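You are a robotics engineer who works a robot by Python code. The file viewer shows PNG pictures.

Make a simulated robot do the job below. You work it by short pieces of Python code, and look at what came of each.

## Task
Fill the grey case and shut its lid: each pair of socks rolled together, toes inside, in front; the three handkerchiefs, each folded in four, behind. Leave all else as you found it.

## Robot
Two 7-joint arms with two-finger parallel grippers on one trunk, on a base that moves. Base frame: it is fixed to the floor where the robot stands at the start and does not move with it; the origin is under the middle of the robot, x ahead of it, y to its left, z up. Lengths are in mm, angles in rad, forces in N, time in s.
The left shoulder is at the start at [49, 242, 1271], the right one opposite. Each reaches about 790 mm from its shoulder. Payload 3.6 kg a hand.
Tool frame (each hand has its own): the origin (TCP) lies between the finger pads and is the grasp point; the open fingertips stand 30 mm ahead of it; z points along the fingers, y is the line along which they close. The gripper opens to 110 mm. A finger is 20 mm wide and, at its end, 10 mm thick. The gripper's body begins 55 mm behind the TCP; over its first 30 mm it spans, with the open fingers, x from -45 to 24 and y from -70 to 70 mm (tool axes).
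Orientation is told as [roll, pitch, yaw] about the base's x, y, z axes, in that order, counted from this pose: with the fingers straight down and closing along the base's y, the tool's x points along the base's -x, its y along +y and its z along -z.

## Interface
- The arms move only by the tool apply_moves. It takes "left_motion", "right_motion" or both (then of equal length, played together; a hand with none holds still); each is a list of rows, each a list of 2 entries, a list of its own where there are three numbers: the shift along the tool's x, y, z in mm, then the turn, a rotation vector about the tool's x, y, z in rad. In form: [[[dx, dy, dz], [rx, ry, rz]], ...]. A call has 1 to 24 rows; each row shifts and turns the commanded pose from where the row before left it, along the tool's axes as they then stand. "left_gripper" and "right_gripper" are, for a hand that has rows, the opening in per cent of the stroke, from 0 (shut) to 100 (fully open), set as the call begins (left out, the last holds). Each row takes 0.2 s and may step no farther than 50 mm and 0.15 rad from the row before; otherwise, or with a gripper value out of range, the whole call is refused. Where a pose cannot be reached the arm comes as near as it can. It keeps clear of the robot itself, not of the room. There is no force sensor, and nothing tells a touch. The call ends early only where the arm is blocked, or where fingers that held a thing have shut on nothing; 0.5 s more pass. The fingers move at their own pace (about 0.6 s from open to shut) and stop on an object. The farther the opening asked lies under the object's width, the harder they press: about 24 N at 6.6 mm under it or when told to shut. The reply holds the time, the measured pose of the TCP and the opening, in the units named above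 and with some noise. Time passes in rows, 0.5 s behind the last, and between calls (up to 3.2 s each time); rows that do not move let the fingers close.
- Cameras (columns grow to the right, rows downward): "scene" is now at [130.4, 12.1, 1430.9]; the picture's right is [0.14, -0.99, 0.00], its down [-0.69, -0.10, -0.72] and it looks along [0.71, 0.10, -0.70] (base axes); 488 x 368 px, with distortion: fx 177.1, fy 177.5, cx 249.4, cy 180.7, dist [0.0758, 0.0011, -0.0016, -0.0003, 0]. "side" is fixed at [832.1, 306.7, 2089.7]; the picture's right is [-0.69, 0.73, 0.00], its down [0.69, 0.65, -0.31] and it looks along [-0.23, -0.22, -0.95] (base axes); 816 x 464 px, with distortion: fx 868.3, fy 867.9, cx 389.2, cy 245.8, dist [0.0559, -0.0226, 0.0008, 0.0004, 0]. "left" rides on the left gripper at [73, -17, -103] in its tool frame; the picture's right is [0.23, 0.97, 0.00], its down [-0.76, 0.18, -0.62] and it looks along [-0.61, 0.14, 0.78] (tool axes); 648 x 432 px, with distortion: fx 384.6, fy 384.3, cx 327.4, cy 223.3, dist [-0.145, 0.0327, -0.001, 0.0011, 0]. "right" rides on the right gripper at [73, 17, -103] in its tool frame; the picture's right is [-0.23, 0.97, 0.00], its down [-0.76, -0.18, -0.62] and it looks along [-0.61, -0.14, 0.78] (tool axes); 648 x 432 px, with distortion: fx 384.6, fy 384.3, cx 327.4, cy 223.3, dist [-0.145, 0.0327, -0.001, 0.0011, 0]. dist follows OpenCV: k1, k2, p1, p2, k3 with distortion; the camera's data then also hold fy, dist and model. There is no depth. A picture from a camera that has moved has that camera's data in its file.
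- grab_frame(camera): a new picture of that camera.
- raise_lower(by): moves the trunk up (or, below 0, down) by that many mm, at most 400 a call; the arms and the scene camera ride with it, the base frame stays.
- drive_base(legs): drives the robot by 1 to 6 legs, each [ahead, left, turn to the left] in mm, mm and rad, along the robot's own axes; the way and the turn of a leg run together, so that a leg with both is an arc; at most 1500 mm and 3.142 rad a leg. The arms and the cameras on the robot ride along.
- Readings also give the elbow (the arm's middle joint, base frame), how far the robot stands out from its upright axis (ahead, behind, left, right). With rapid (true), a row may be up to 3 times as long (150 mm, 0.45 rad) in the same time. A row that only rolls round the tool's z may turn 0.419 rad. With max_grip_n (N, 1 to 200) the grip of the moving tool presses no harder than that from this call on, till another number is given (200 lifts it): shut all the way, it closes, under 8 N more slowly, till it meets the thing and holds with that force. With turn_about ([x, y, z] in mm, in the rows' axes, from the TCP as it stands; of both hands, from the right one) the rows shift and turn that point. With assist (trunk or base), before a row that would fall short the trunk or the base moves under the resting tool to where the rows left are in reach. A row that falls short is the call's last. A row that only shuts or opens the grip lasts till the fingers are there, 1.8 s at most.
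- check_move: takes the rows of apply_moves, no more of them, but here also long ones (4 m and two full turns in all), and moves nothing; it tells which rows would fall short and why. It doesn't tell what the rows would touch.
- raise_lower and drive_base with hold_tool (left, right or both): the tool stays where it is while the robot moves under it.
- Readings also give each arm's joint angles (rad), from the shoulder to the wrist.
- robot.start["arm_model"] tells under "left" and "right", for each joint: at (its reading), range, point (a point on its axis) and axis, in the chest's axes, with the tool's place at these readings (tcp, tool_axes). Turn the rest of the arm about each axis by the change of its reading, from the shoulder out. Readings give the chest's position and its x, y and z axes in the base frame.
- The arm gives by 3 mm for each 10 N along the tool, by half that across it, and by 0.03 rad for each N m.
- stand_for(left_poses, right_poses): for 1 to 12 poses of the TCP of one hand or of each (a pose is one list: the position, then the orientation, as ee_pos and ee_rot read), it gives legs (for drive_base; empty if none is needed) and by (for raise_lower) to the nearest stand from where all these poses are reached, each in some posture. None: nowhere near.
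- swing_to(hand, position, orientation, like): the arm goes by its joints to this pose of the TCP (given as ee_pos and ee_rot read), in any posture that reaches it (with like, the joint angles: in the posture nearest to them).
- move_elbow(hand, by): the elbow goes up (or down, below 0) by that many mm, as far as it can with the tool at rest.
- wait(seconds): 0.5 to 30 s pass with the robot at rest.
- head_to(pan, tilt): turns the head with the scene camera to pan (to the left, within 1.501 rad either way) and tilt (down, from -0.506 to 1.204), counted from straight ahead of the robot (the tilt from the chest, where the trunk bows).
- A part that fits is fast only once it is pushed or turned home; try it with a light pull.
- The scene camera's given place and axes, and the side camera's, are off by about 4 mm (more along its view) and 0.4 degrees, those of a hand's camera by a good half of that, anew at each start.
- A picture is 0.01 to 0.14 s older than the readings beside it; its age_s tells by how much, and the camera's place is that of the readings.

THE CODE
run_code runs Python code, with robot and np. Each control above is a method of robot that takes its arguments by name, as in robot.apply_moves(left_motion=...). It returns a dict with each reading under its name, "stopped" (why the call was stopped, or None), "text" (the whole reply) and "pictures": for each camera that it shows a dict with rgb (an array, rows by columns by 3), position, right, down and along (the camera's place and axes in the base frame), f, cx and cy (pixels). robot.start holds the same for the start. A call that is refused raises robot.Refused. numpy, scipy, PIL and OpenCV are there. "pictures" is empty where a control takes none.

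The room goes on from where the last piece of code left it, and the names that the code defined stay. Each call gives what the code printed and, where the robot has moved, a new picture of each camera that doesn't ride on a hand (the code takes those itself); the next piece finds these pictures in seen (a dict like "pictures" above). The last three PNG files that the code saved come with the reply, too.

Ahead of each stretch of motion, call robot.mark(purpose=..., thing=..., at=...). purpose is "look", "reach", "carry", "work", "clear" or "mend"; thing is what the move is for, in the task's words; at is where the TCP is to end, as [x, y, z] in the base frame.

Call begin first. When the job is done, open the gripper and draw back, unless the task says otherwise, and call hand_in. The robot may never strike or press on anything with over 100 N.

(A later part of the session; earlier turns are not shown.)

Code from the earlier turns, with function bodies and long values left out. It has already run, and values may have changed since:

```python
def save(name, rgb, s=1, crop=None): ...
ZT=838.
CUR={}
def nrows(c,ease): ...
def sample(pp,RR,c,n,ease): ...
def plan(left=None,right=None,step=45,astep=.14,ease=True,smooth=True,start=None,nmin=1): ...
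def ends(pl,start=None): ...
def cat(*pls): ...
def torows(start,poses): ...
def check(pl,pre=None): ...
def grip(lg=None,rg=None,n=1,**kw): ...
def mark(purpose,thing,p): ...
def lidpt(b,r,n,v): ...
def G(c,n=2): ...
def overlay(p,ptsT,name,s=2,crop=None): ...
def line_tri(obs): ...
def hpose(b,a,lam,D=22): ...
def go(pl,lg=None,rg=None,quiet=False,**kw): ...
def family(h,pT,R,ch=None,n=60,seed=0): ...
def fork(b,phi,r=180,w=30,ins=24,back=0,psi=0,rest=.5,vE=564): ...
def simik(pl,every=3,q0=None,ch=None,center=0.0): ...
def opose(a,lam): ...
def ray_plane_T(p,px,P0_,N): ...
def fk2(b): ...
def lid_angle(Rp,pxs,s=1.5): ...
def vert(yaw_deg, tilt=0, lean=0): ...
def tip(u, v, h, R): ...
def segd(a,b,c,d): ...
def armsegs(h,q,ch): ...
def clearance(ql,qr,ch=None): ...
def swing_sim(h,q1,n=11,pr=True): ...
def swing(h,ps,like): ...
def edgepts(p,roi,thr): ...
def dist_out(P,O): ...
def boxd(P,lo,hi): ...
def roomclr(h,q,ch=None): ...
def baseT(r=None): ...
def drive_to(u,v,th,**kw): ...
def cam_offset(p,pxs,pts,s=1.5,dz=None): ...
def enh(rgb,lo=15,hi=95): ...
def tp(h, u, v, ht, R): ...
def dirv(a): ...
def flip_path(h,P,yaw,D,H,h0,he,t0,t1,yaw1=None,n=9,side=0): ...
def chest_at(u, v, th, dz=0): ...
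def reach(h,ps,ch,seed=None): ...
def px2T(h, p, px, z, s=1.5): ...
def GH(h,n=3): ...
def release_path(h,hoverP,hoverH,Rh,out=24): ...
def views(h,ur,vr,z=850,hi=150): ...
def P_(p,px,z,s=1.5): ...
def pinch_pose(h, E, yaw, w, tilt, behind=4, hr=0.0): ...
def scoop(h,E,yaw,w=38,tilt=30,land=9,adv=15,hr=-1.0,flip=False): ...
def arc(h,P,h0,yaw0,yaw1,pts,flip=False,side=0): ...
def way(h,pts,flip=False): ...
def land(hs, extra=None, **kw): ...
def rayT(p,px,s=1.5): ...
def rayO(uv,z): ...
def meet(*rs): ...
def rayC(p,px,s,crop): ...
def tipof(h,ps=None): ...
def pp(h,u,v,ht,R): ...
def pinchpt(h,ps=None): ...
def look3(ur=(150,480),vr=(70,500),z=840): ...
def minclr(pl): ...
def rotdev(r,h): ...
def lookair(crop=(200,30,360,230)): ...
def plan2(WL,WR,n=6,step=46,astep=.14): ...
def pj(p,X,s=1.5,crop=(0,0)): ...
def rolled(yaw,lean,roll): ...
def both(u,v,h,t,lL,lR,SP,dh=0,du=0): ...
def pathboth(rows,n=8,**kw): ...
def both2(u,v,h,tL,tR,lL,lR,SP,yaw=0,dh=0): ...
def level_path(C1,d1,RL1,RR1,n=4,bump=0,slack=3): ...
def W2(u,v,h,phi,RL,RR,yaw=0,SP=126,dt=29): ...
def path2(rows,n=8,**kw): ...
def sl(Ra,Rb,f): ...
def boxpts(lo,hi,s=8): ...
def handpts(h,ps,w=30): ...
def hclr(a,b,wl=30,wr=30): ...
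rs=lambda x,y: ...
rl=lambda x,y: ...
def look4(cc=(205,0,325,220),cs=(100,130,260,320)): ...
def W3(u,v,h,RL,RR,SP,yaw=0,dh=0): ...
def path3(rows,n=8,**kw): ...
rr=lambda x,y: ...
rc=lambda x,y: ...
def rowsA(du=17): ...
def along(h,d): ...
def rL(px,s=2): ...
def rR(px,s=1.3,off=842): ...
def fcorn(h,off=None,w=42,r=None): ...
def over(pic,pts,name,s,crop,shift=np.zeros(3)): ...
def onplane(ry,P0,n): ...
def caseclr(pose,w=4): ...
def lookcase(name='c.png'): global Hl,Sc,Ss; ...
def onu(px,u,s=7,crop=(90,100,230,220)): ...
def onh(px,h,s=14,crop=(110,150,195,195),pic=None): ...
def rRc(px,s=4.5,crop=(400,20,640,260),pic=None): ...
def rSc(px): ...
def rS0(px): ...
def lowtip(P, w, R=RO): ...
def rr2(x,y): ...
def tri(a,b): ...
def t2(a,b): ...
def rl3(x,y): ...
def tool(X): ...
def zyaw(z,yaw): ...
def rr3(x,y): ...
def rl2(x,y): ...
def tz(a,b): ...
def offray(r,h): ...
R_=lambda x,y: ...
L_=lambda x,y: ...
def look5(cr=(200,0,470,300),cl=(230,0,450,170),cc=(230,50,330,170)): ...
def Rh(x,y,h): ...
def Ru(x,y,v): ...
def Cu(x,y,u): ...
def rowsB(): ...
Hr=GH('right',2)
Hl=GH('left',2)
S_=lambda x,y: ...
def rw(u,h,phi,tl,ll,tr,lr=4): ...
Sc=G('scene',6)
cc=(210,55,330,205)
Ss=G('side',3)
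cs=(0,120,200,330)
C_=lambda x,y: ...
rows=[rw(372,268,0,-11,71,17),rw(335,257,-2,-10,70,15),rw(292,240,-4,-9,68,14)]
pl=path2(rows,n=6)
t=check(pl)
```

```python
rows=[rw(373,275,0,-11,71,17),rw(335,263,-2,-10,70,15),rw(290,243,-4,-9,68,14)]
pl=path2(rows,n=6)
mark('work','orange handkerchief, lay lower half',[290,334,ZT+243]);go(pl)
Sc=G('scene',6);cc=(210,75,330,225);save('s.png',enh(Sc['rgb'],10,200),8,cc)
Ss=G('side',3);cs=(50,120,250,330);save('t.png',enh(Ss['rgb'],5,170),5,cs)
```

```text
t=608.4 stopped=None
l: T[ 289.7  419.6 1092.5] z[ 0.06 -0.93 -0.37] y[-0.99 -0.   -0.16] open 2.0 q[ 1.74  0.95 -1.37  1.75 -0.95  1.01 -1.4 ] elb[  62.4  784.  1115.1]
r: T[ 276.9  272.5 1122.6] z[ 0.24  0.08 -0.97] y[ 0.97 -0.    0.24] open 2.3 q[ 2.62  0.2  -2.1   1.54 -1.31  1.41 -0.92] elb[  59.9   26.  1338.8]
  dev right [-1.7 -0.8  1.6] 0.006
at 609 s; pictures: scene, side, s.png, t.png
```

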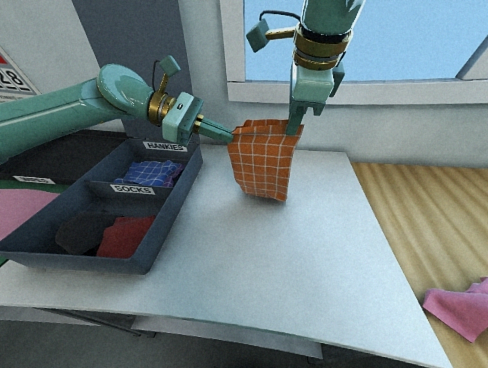

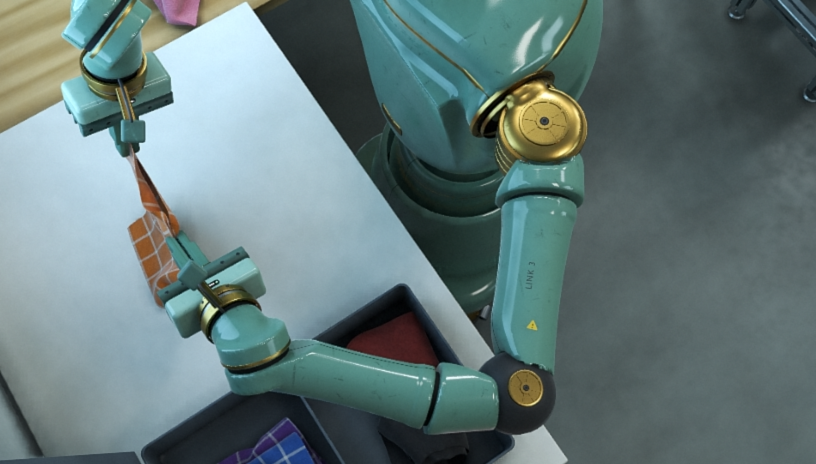

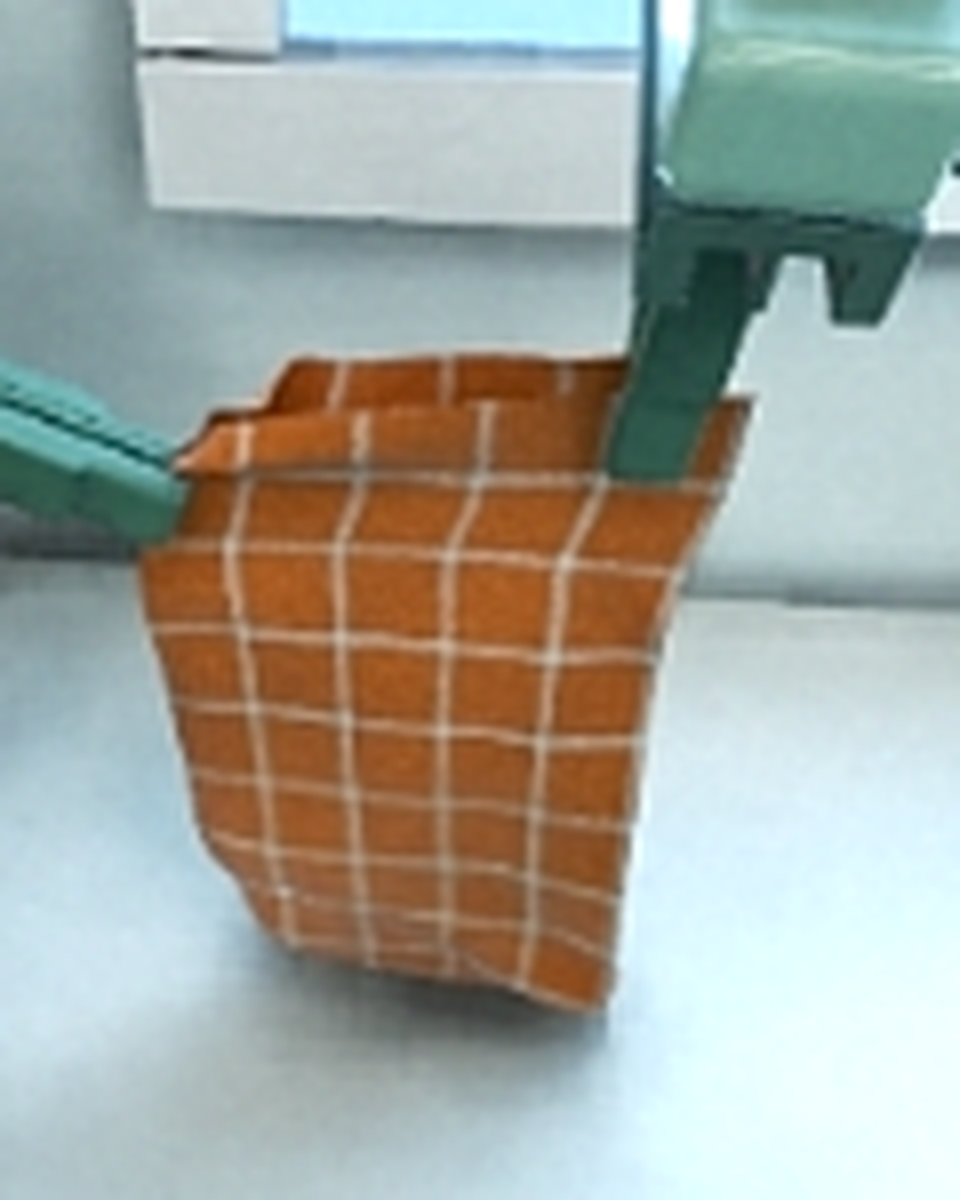

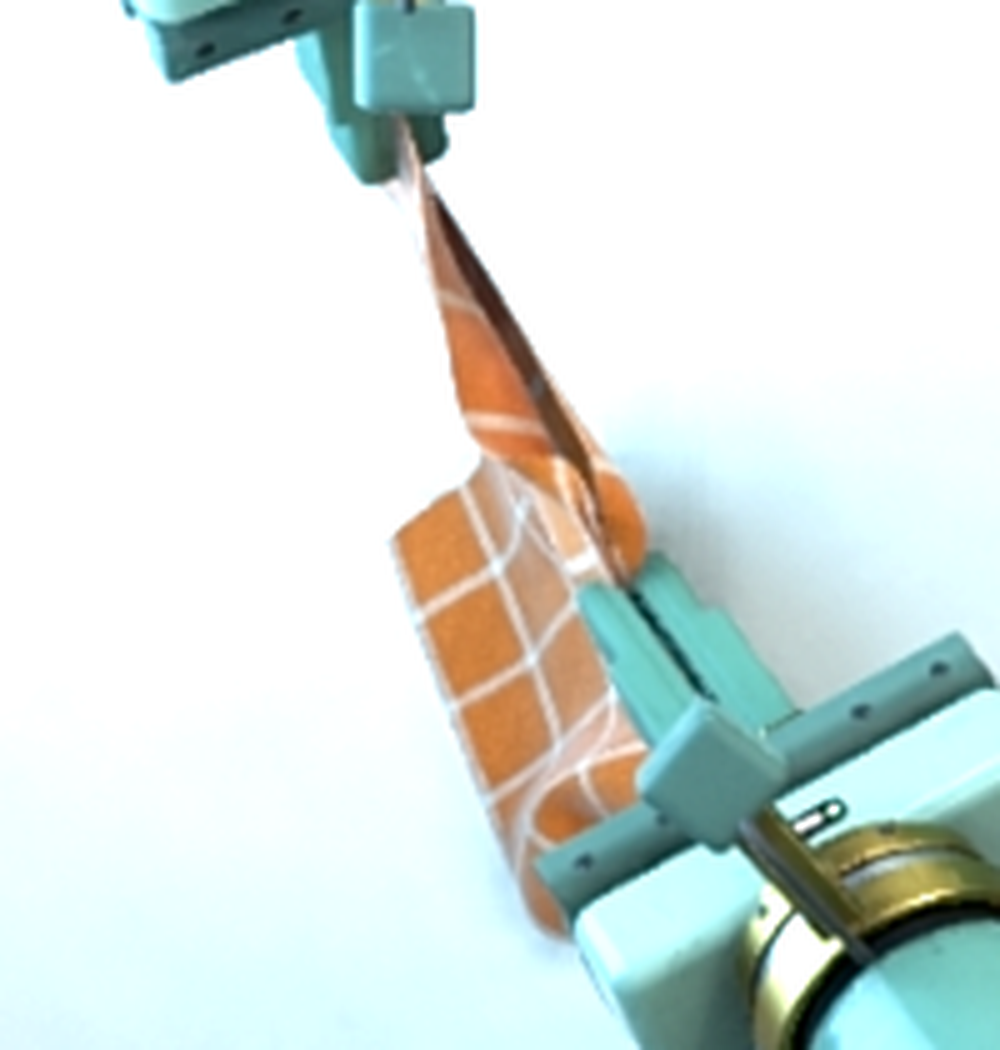

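```python
for i in range(5):GH('right',1);GH('left',1)
Hr=GH('right',2);Hl=GH('left',2)
save('r.png',enh(Hr['rgb'],10,230),2);save('l.png',enh(Hl['rgb'],10,230),2)
S_=lambda x,y:rayC(Ss,(x,y),5,cs)
def Sh(x,y,h):
    o,d=S_(x,y);s=(ZT+h-o[2])/d[2];return (o+s*d-[0,0,ZT]).round(1)
for p in((390,540),(420,617),(455,710),(492,803),(515,880),(555,935)):print(p,Sh(*p,2))
```

```text
(390, 540) [349.8 246.4   2. ]
(420, 617) [353.8 273.2   2. ]
(455, 710) [358.9 305.1   2. ]
(492, 803) [363.4 336.9   2. ]
(515, 880) [368.9 361.6   2. ]
(555, 935) [367.  382.9   2. ]
at 609 s; pictures: r.png, l.png
```

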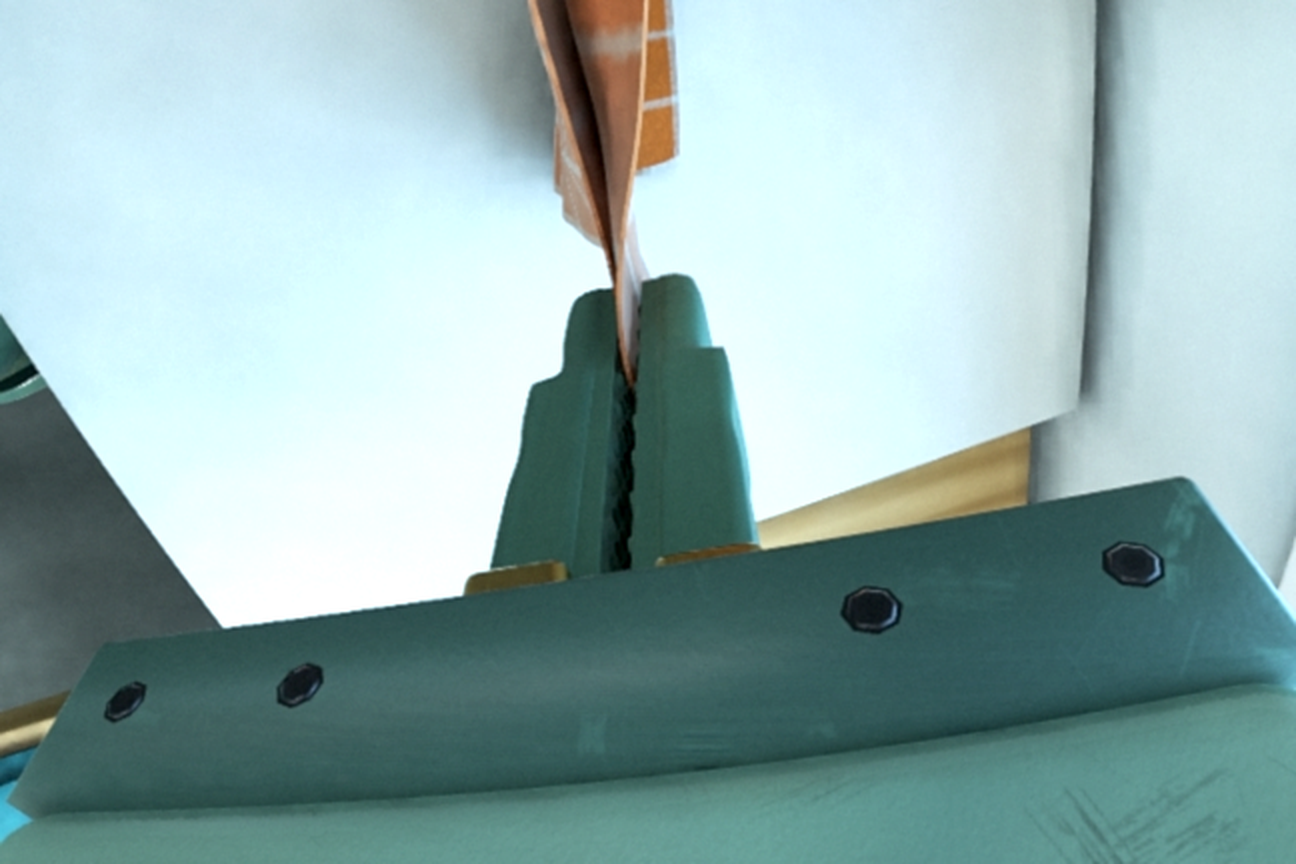

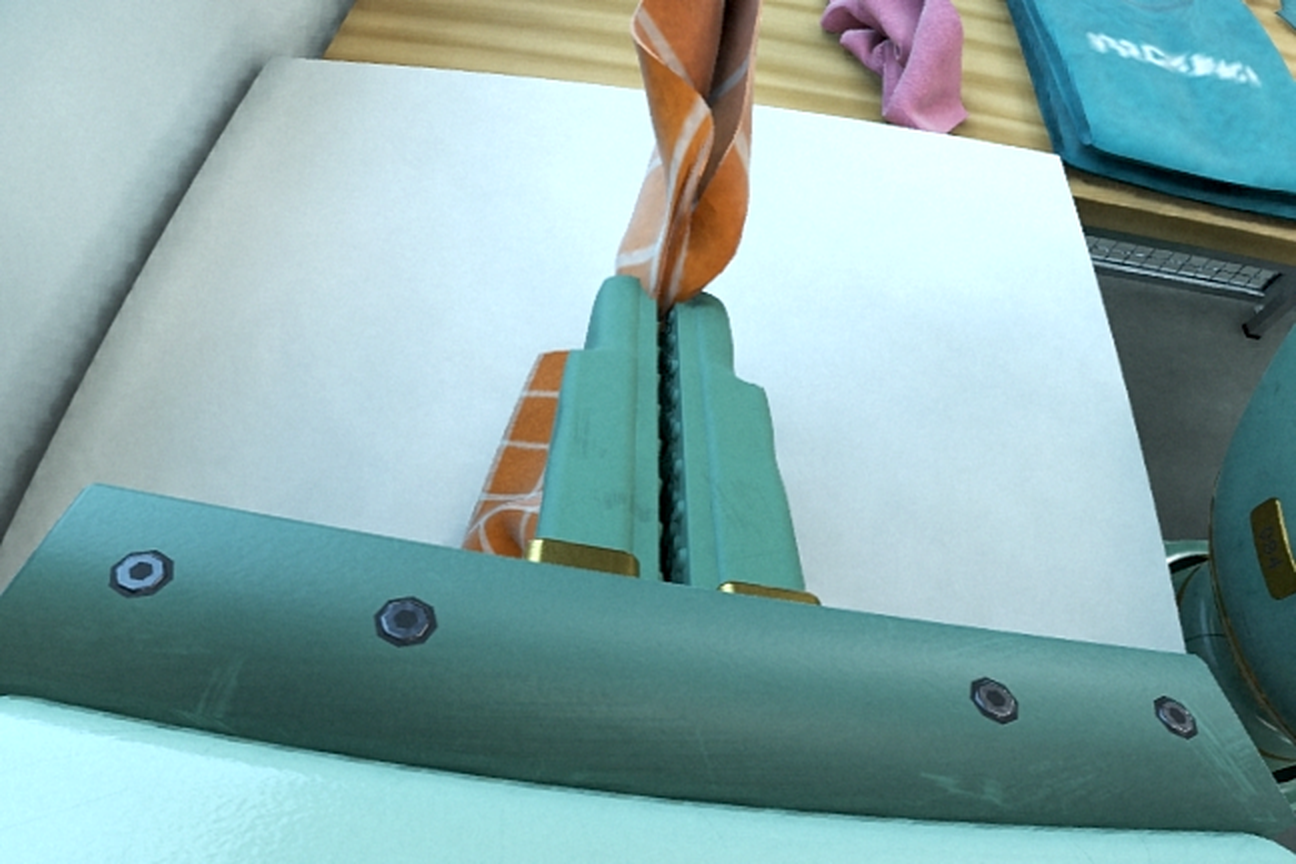

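```python
rows=[rw(248,212,-6,-9,64,13),rw(205,165,-8,-9,59,11,5),rw(168,110,-10,-9,55,10,6)]
pl=path2(rows,n=7)
t=check(pl)
if 'every row' in t:
    mark('work','orange handkerchief, lay lower half',[168,334,ZT+110]);go(pl)
Ss=G('side',3);cs=(100,90,330,320);save('t.png',enh(Ss['rgb'],5,170),4,cs)
for i in range(5):GH('left',1)
Hl=GH('left',2);save('l.png',enh(Hl['rgb'],10,230),2)
Sc=G('scene',6);cc=(190,130,350,300);save('s.png',enh(Sc['rgb'],10,200),6,cc)
```

```text
check: every row is in reach
t=611.2 stopped=None
l: T[167.4 415.8 965.1] z[ 0.09 -0.82 -0.57] y[-0.99  0.   -0.15] open 2.2 q[ 1.72  1.16 -1.66  2.29 -1.4   0.67 -0.94] elb[   9.3  822.5 1104.9]
r: T[155.5 272.3 989.8] z[ 0.17  0.11 -0.98] y[ 0.98 -0.    0.18] open 2.3 q[ 2.57  0.25 -2.13  2.14 -1.48  1.   -0.25] elb[  70.4    8.5 1325.1]
  dev right [-2.1  0.1  1.6] 0.005
at 611 s; pictures: scene, side, t.png, l.png, s.png
```

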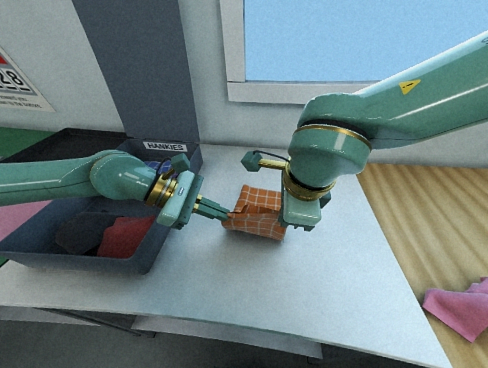

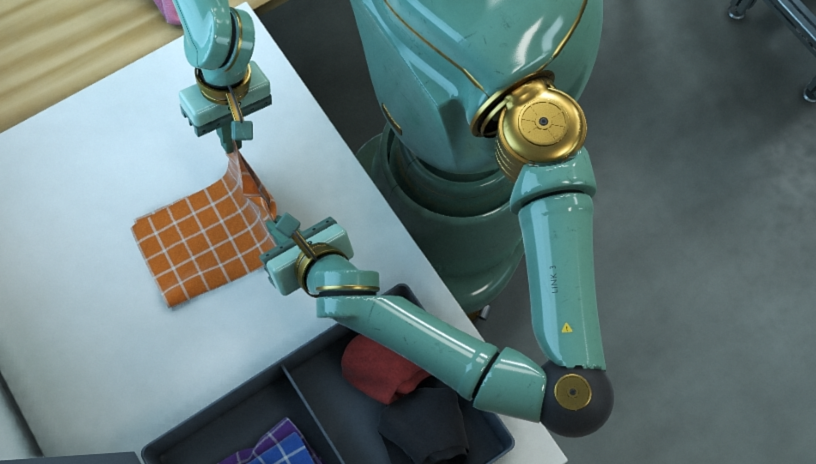

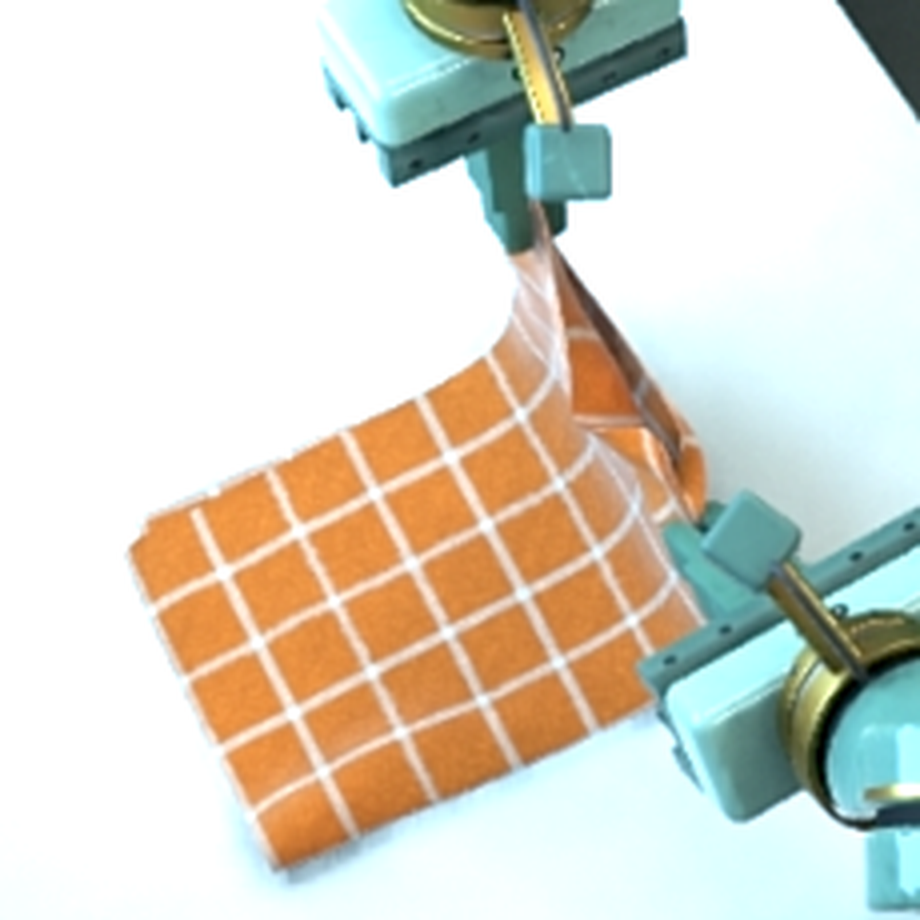

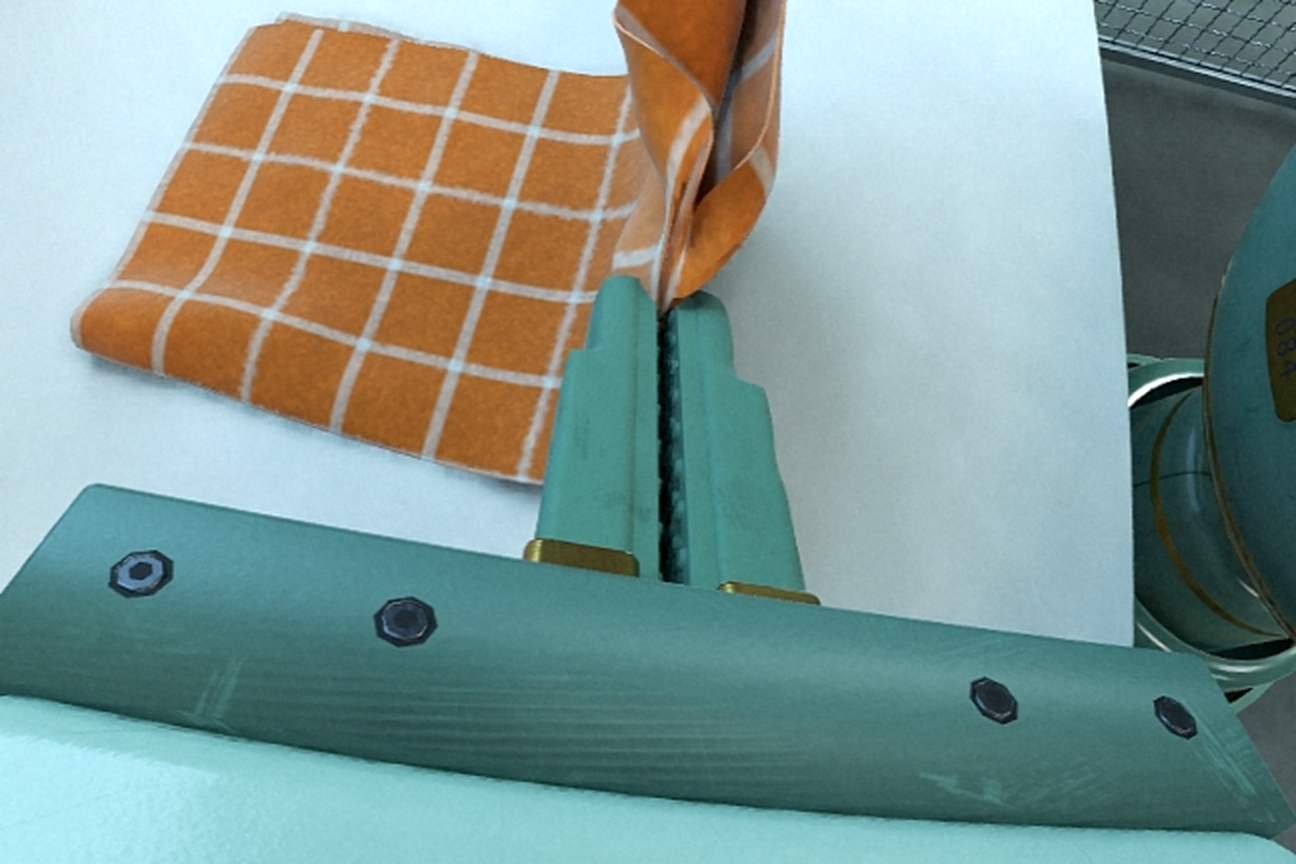

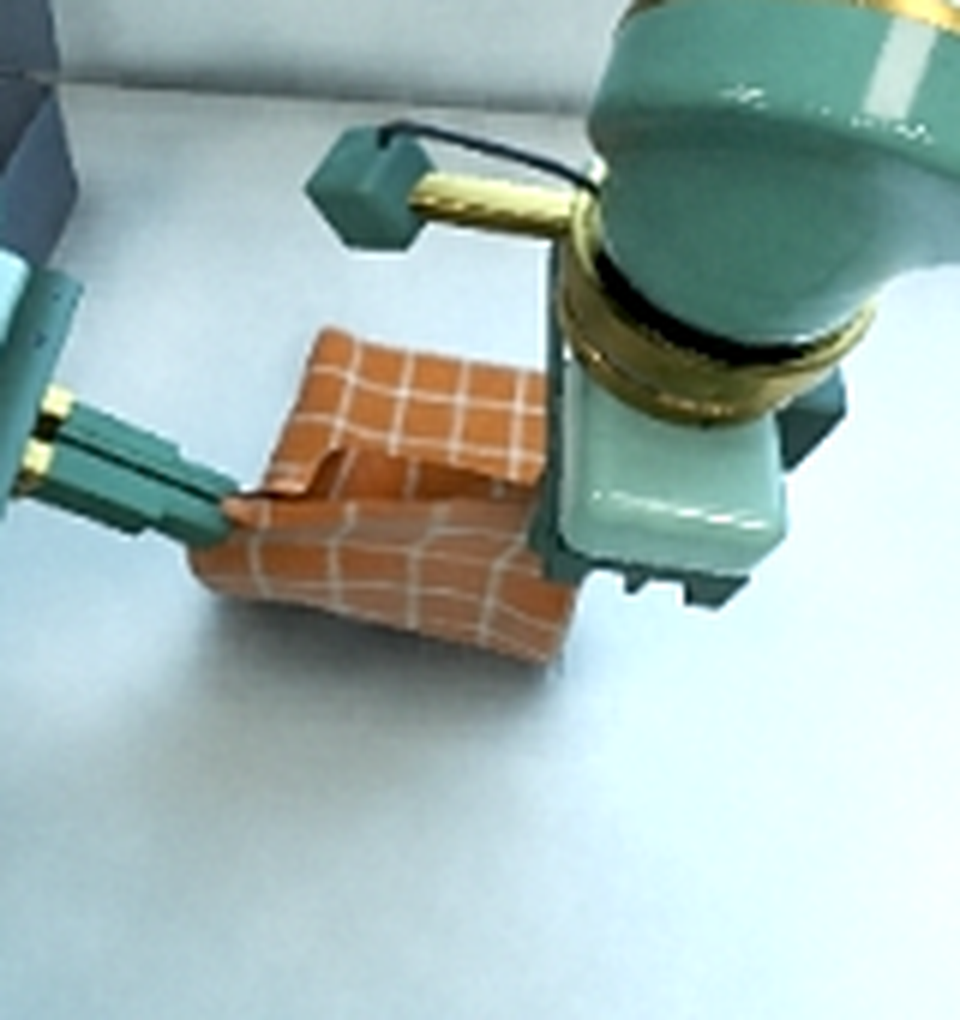

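```python
S_=lambda x,y:rayC(Ss,(x,y),4,cs)
for nm,p,h in(('hemR top',(128,550),3),('hemR under',(147,517),1),('hemL',(278,868),10),('midR',(490,355),4),('midL?',(660,700),5),('l6R',(420,395),3),('l6L',(595,730),7),('l9R',(196,510),3),('l9L',(355,838),8)):print(nm,Sh(*p,h))
print(pinchpt('left'),pinchpt('right'))
```

```text
hemR top [344.3 249.4   3. ]
hemR under [332.2 240.5   1. ]
hemL [356.  392.6  10. ]
midR [189.9 254.5   4. ]
midL? [206.  411.6   5. ]
l6R [220.7 254.    3. ]
l6L [232.3 409.1   7. ]
l9R [315.2 249.    3. ]
l9L [327.1 397.3   8. ]
[169.73648178 396.5        100.15192247] [166.26351822 271.5        119.84807753]
at 611 s; pictures: none, as the robot has not moved
```

```python
RL0=CUR['left'][1];RL1=vert(264,36,0)
rows=[(205,332,102,12,sl(RL0,RL1,.2),vert(-1,2,7),-1,125,20),(246,328,83,38,sl(RL0,RL1,.47),vert(-2,-6,8),-3,125,20),(285,325,53,63,sl(RL0,RL1,.76),vert(-3,-13,9),-4,125,20),(314,323,23,100,RL1,vert(-4,-18,10),-4,125,20)]
pl=path2(rows,n=10);print(len(pl['left']))
for a,b in zip(pl['left'],pl['right']):print(pinchpt('left',a).round(),pinchpt('right',b).round(),hclr(a,b,20,20)[0],caseclr(a,20))
t=check(pl)
```

```text
18
[174. 396.  99.] [171. 271. 119.] 76.0 {'R': 54, 'L': 244, 'D': 81, 'B': 243, 'lid': 274}
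[179. 396.  98.] [177. 271. 118.] 74.6 {'R': 57, 'L': 246, 'D': 78, 'B': 240, 'lid': 268}
[185. 396.  97.] [185. 271. 117.] 73.1 {'R': 59, 'L': 246, 'D': 74, 'B': 236, 'lid': 266}
[193. 395.  95.] [193. 270. 115.] 71.6 {'R': 58, 'L': 246, 'D': 69, 'B': 232, 'lid': 262}
[201. 395.  93.] [202. 270. 113.] 70.3 {'R': 56, 'L': 247, 'D': 65, 'B': 227, 'lid': 258}
[210. 394.  90.] [213. 269. 109.] 69.3 {'R': 52, 'L': 248, 'D': 60, 'B': 223, 'lid': 257}
[221. 393.  86.] [224. 268. 105.] 68.9 {'R': 47, 'L': 250, 'D': 55, 'B': 216, 'lid': 252}
[232. 392.  81.] [237. 267.  98.] 69.7 {'R': 43, 'L': 253, 'D': 50, 'B': 205, 'lid': 242}
[243. 391.  75.] [249. 265.  91.] 71.3 {'R': 40, 'L': 256, 'D': 46, 'B': 192, 'lid': 228}
[254. 390.  68.] [261. 264.  82.] 74.5 {'R': 37, 'L': 260, 'D': 43, 'B': 180, 'lid': 222}
[265. 389.  60.] [273. 263.  73.] 78.8 {'R': 36, 'L': 264, 'D': 40, 'B': 168, 'lid': 210}
[275. 388.  53.] [284. 262.  64.] 76.9 {'R': 37, 'L': 268, 'D': 40, 'B': 159, 'lid': 199}
[283. 388.  46.] [293. 262.  54.] 70.6 {'R': 38, 'L': 272, 'D': 41, 'B': 148, 'lid': 189}
[290. 387.  40.] [300. 261.  46.] 65.7 {'R': 40, 'L': 275, 'D': 42, 'B': 133, 'lid': 192}
[296. 387.  35.] [307. 261.  38.] 61.6 {'R': 42, 'L': 279, 'D': 44, 'B': 121, 'lid': 185}
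[301. 387.  31.] [312. 260.  32.] 58.4 {'R': 44, 'L': 282, 'D': 46, 'B': 110, 'lid': 192}
[305. 386.  28.] [316. 260.  26.] 56.0 {'R': 46, 'L': 284, 'D': 48, 'B': 101, 'lid': 200}
[309. 386.  25.] [319. 260.  21.] 54.4 {'R': 48, 'L': 287, 'D': 50, 'B': 95, 'lid': 210}
check: every row is in reach
at 611 s; pictures: scene, side
```

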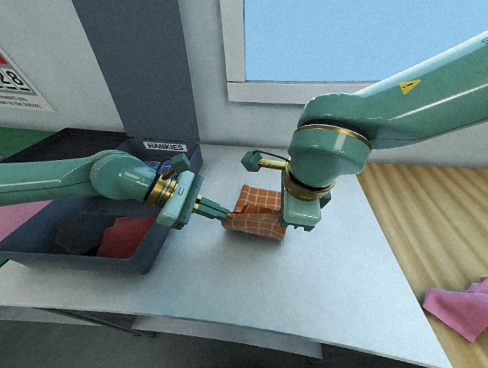

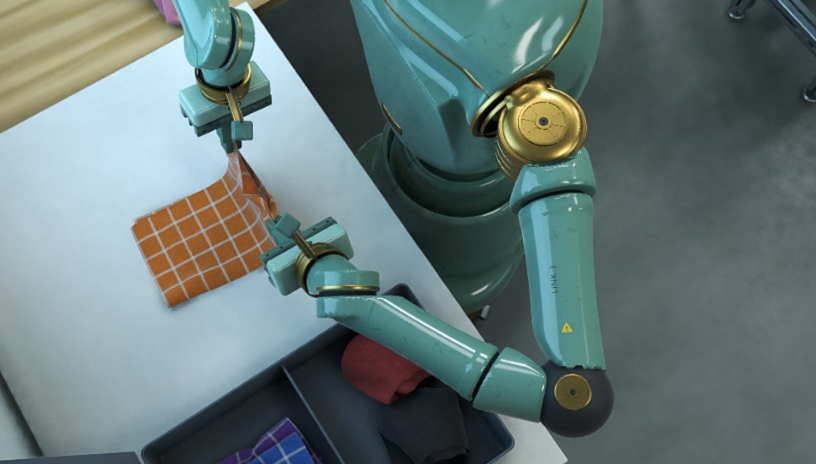

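```python
mark('work','orange handkerchief, second fold',[314,323,ZT+23]);go(pl)
Ss=G('side',3);cs=(100,120,300,340);save('t.png',enh(Ss['rgb'],5,170),5,cs)
for i in range(5):GH('left',1);GH('right',1)
Hl=GH('left',2);save('l.png',enh(Hl['rgb'],10,230),2)
Hr=GH('right',2);save('r.png',enh(Hr['rgb'],10,230),2)
```

```text
t=615.3 stopped=None
l: T[310.3 395.9 897.1] z[-0.06 -0.59 -0.81] y[-0.09 -0.8   0.59] open 2.2 q[ 1.79  0.64 -1.8   1.52 -1.31  1.1   0.25] elb[ 123.9  708.8 1112.9]
r: T[321.9 260.2 889.4] z[-0.29  0.2  -0.94] y[ 0.95 -0.06 -0.31] open 2.3 q[ 1.97  0.08 -2.19  0.97 -1.15  1.56 -1.34] elb[ 153.6   61.1 1157.9]
  dev left [-1.1 -3.2 -0.4] 0.008
  dev right [-2.8  2.3  1. ] 0.01
at 615 s; pictures: scene, side, t.png, l.png, r.png
```

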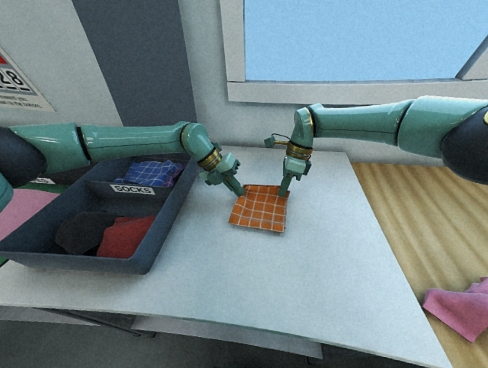

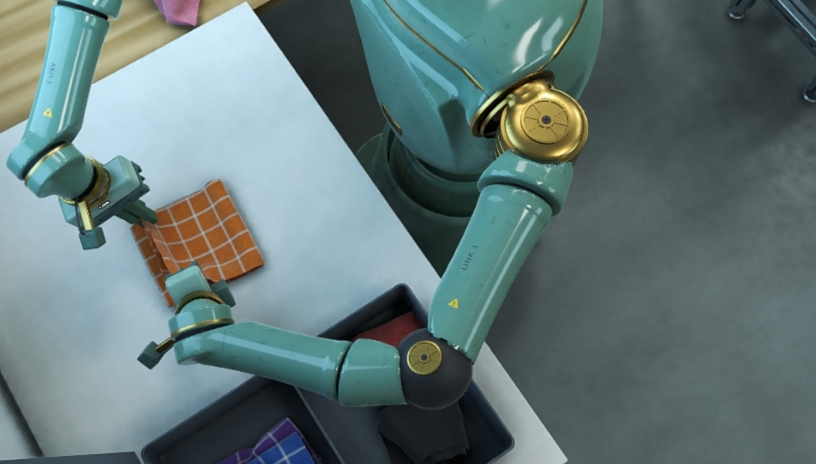

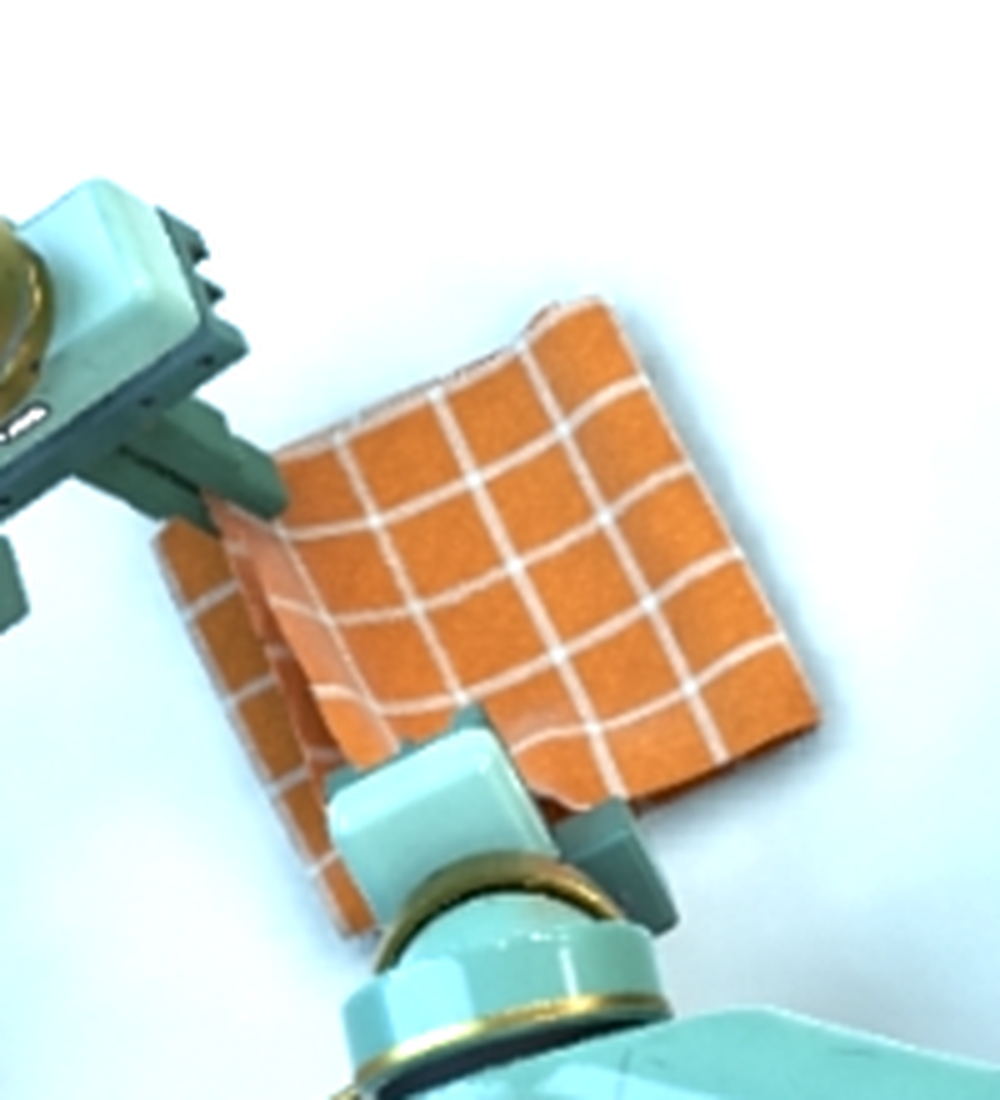

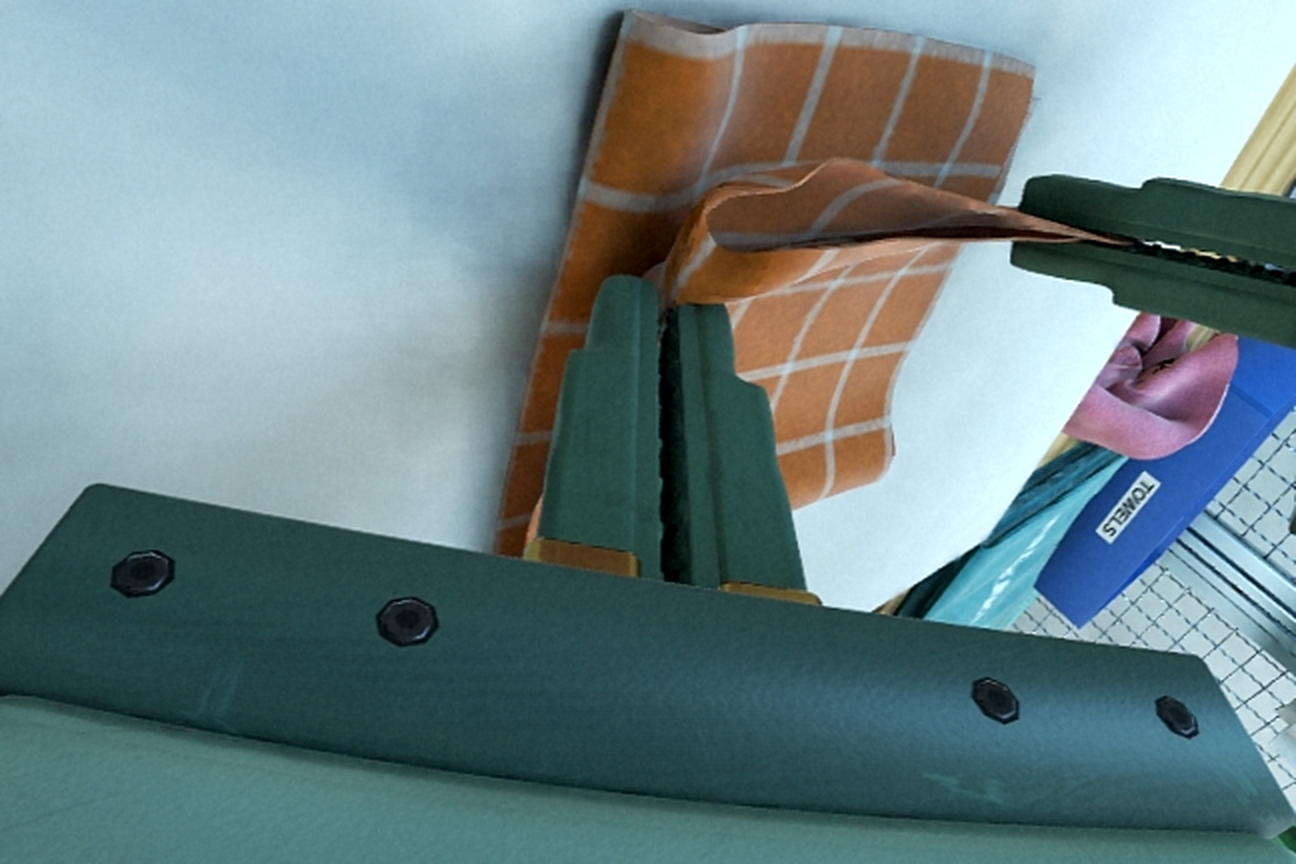

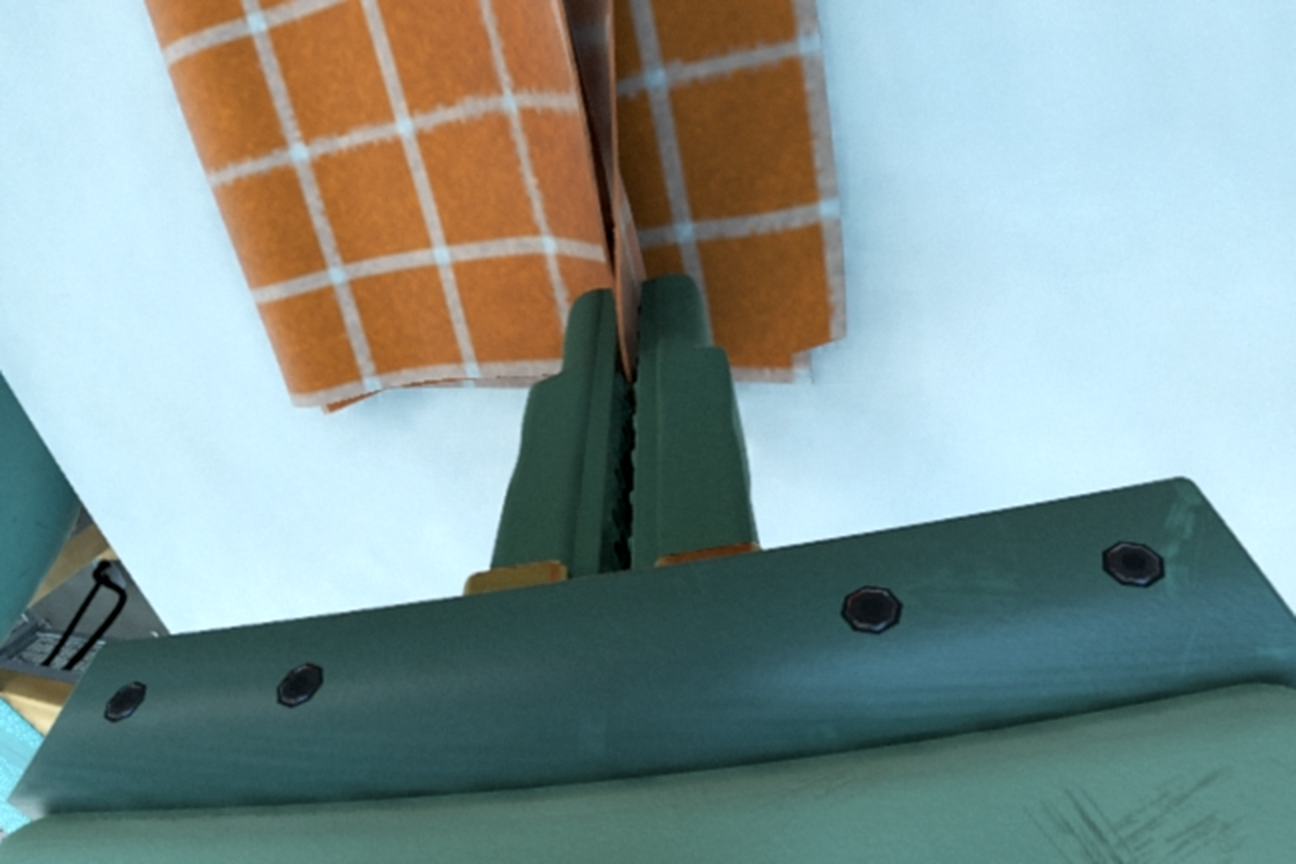

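```python
S_=lambda x,y:rayC(Ss,(x,y),5,cs)
for nm,p,h in(('spineR',(605,300),10),('spineM',(712,505),11),('spineL',(820,718),12),('l4R',(523,345),8),('l4L',(725,762),12)):print(nm,Sh(*p,h))
mark('clear','orange handkerchief',[330,323,ZT+70])
grip(lg=20,rg=20,quiet=True)
pl=plan(left=[along('left',50)],right=[along('right',50)],step=25)
go(pl)
Ss=G('side',3);cs=(100,120,300,340);save('t.png',enh(Ss['rgb'],5,170),5,cs)
for i in range(5):GH('left',1);GH('right',1)
Hl=GH('left',2);save('l.png',enh(Hl['rgb'],10,230),2)
Sc=G('scene',6);cc=(205,150,325,260);save('s.png',enh(Sc['rgb'],10,200),8,cc)
```

```text
spineR [193.2 257.9  10. ]
spineM [199.4 334.6  11. ]
spineL [206.5 411.2  12. ]
l4R [221.6 256.3   8. ]
l4L [237.  407.7  12. ]
  dev right [-1.8 -0.   1.4] 0.011
t=617.2 stopped=None
l: T[313.8 427.8 936.7] z[-0.06 -0.59 -0.81] y[-0.08 -0.8   0.59] open 20.2 q[ 1.87  0.72 -1.78  1.53 -1.3   1.22  0.2 ] elb[ 110.5  729.  1133.1]
r: T[337.4 247.9 937.1] z[-0.29  0.2  -0.94] y[ 0.95 -0.07 -0.31] open 20.3 q[ 2.03  0.07 -2.19  0.89 -1.16  1.71 -1.43] elb[ 150.    62.1 1178.1]
  dev right [-1.9 -0.3  1.9] 0.01
at 617 s; pictures: scene, side, t.png, l.png, s.png
```

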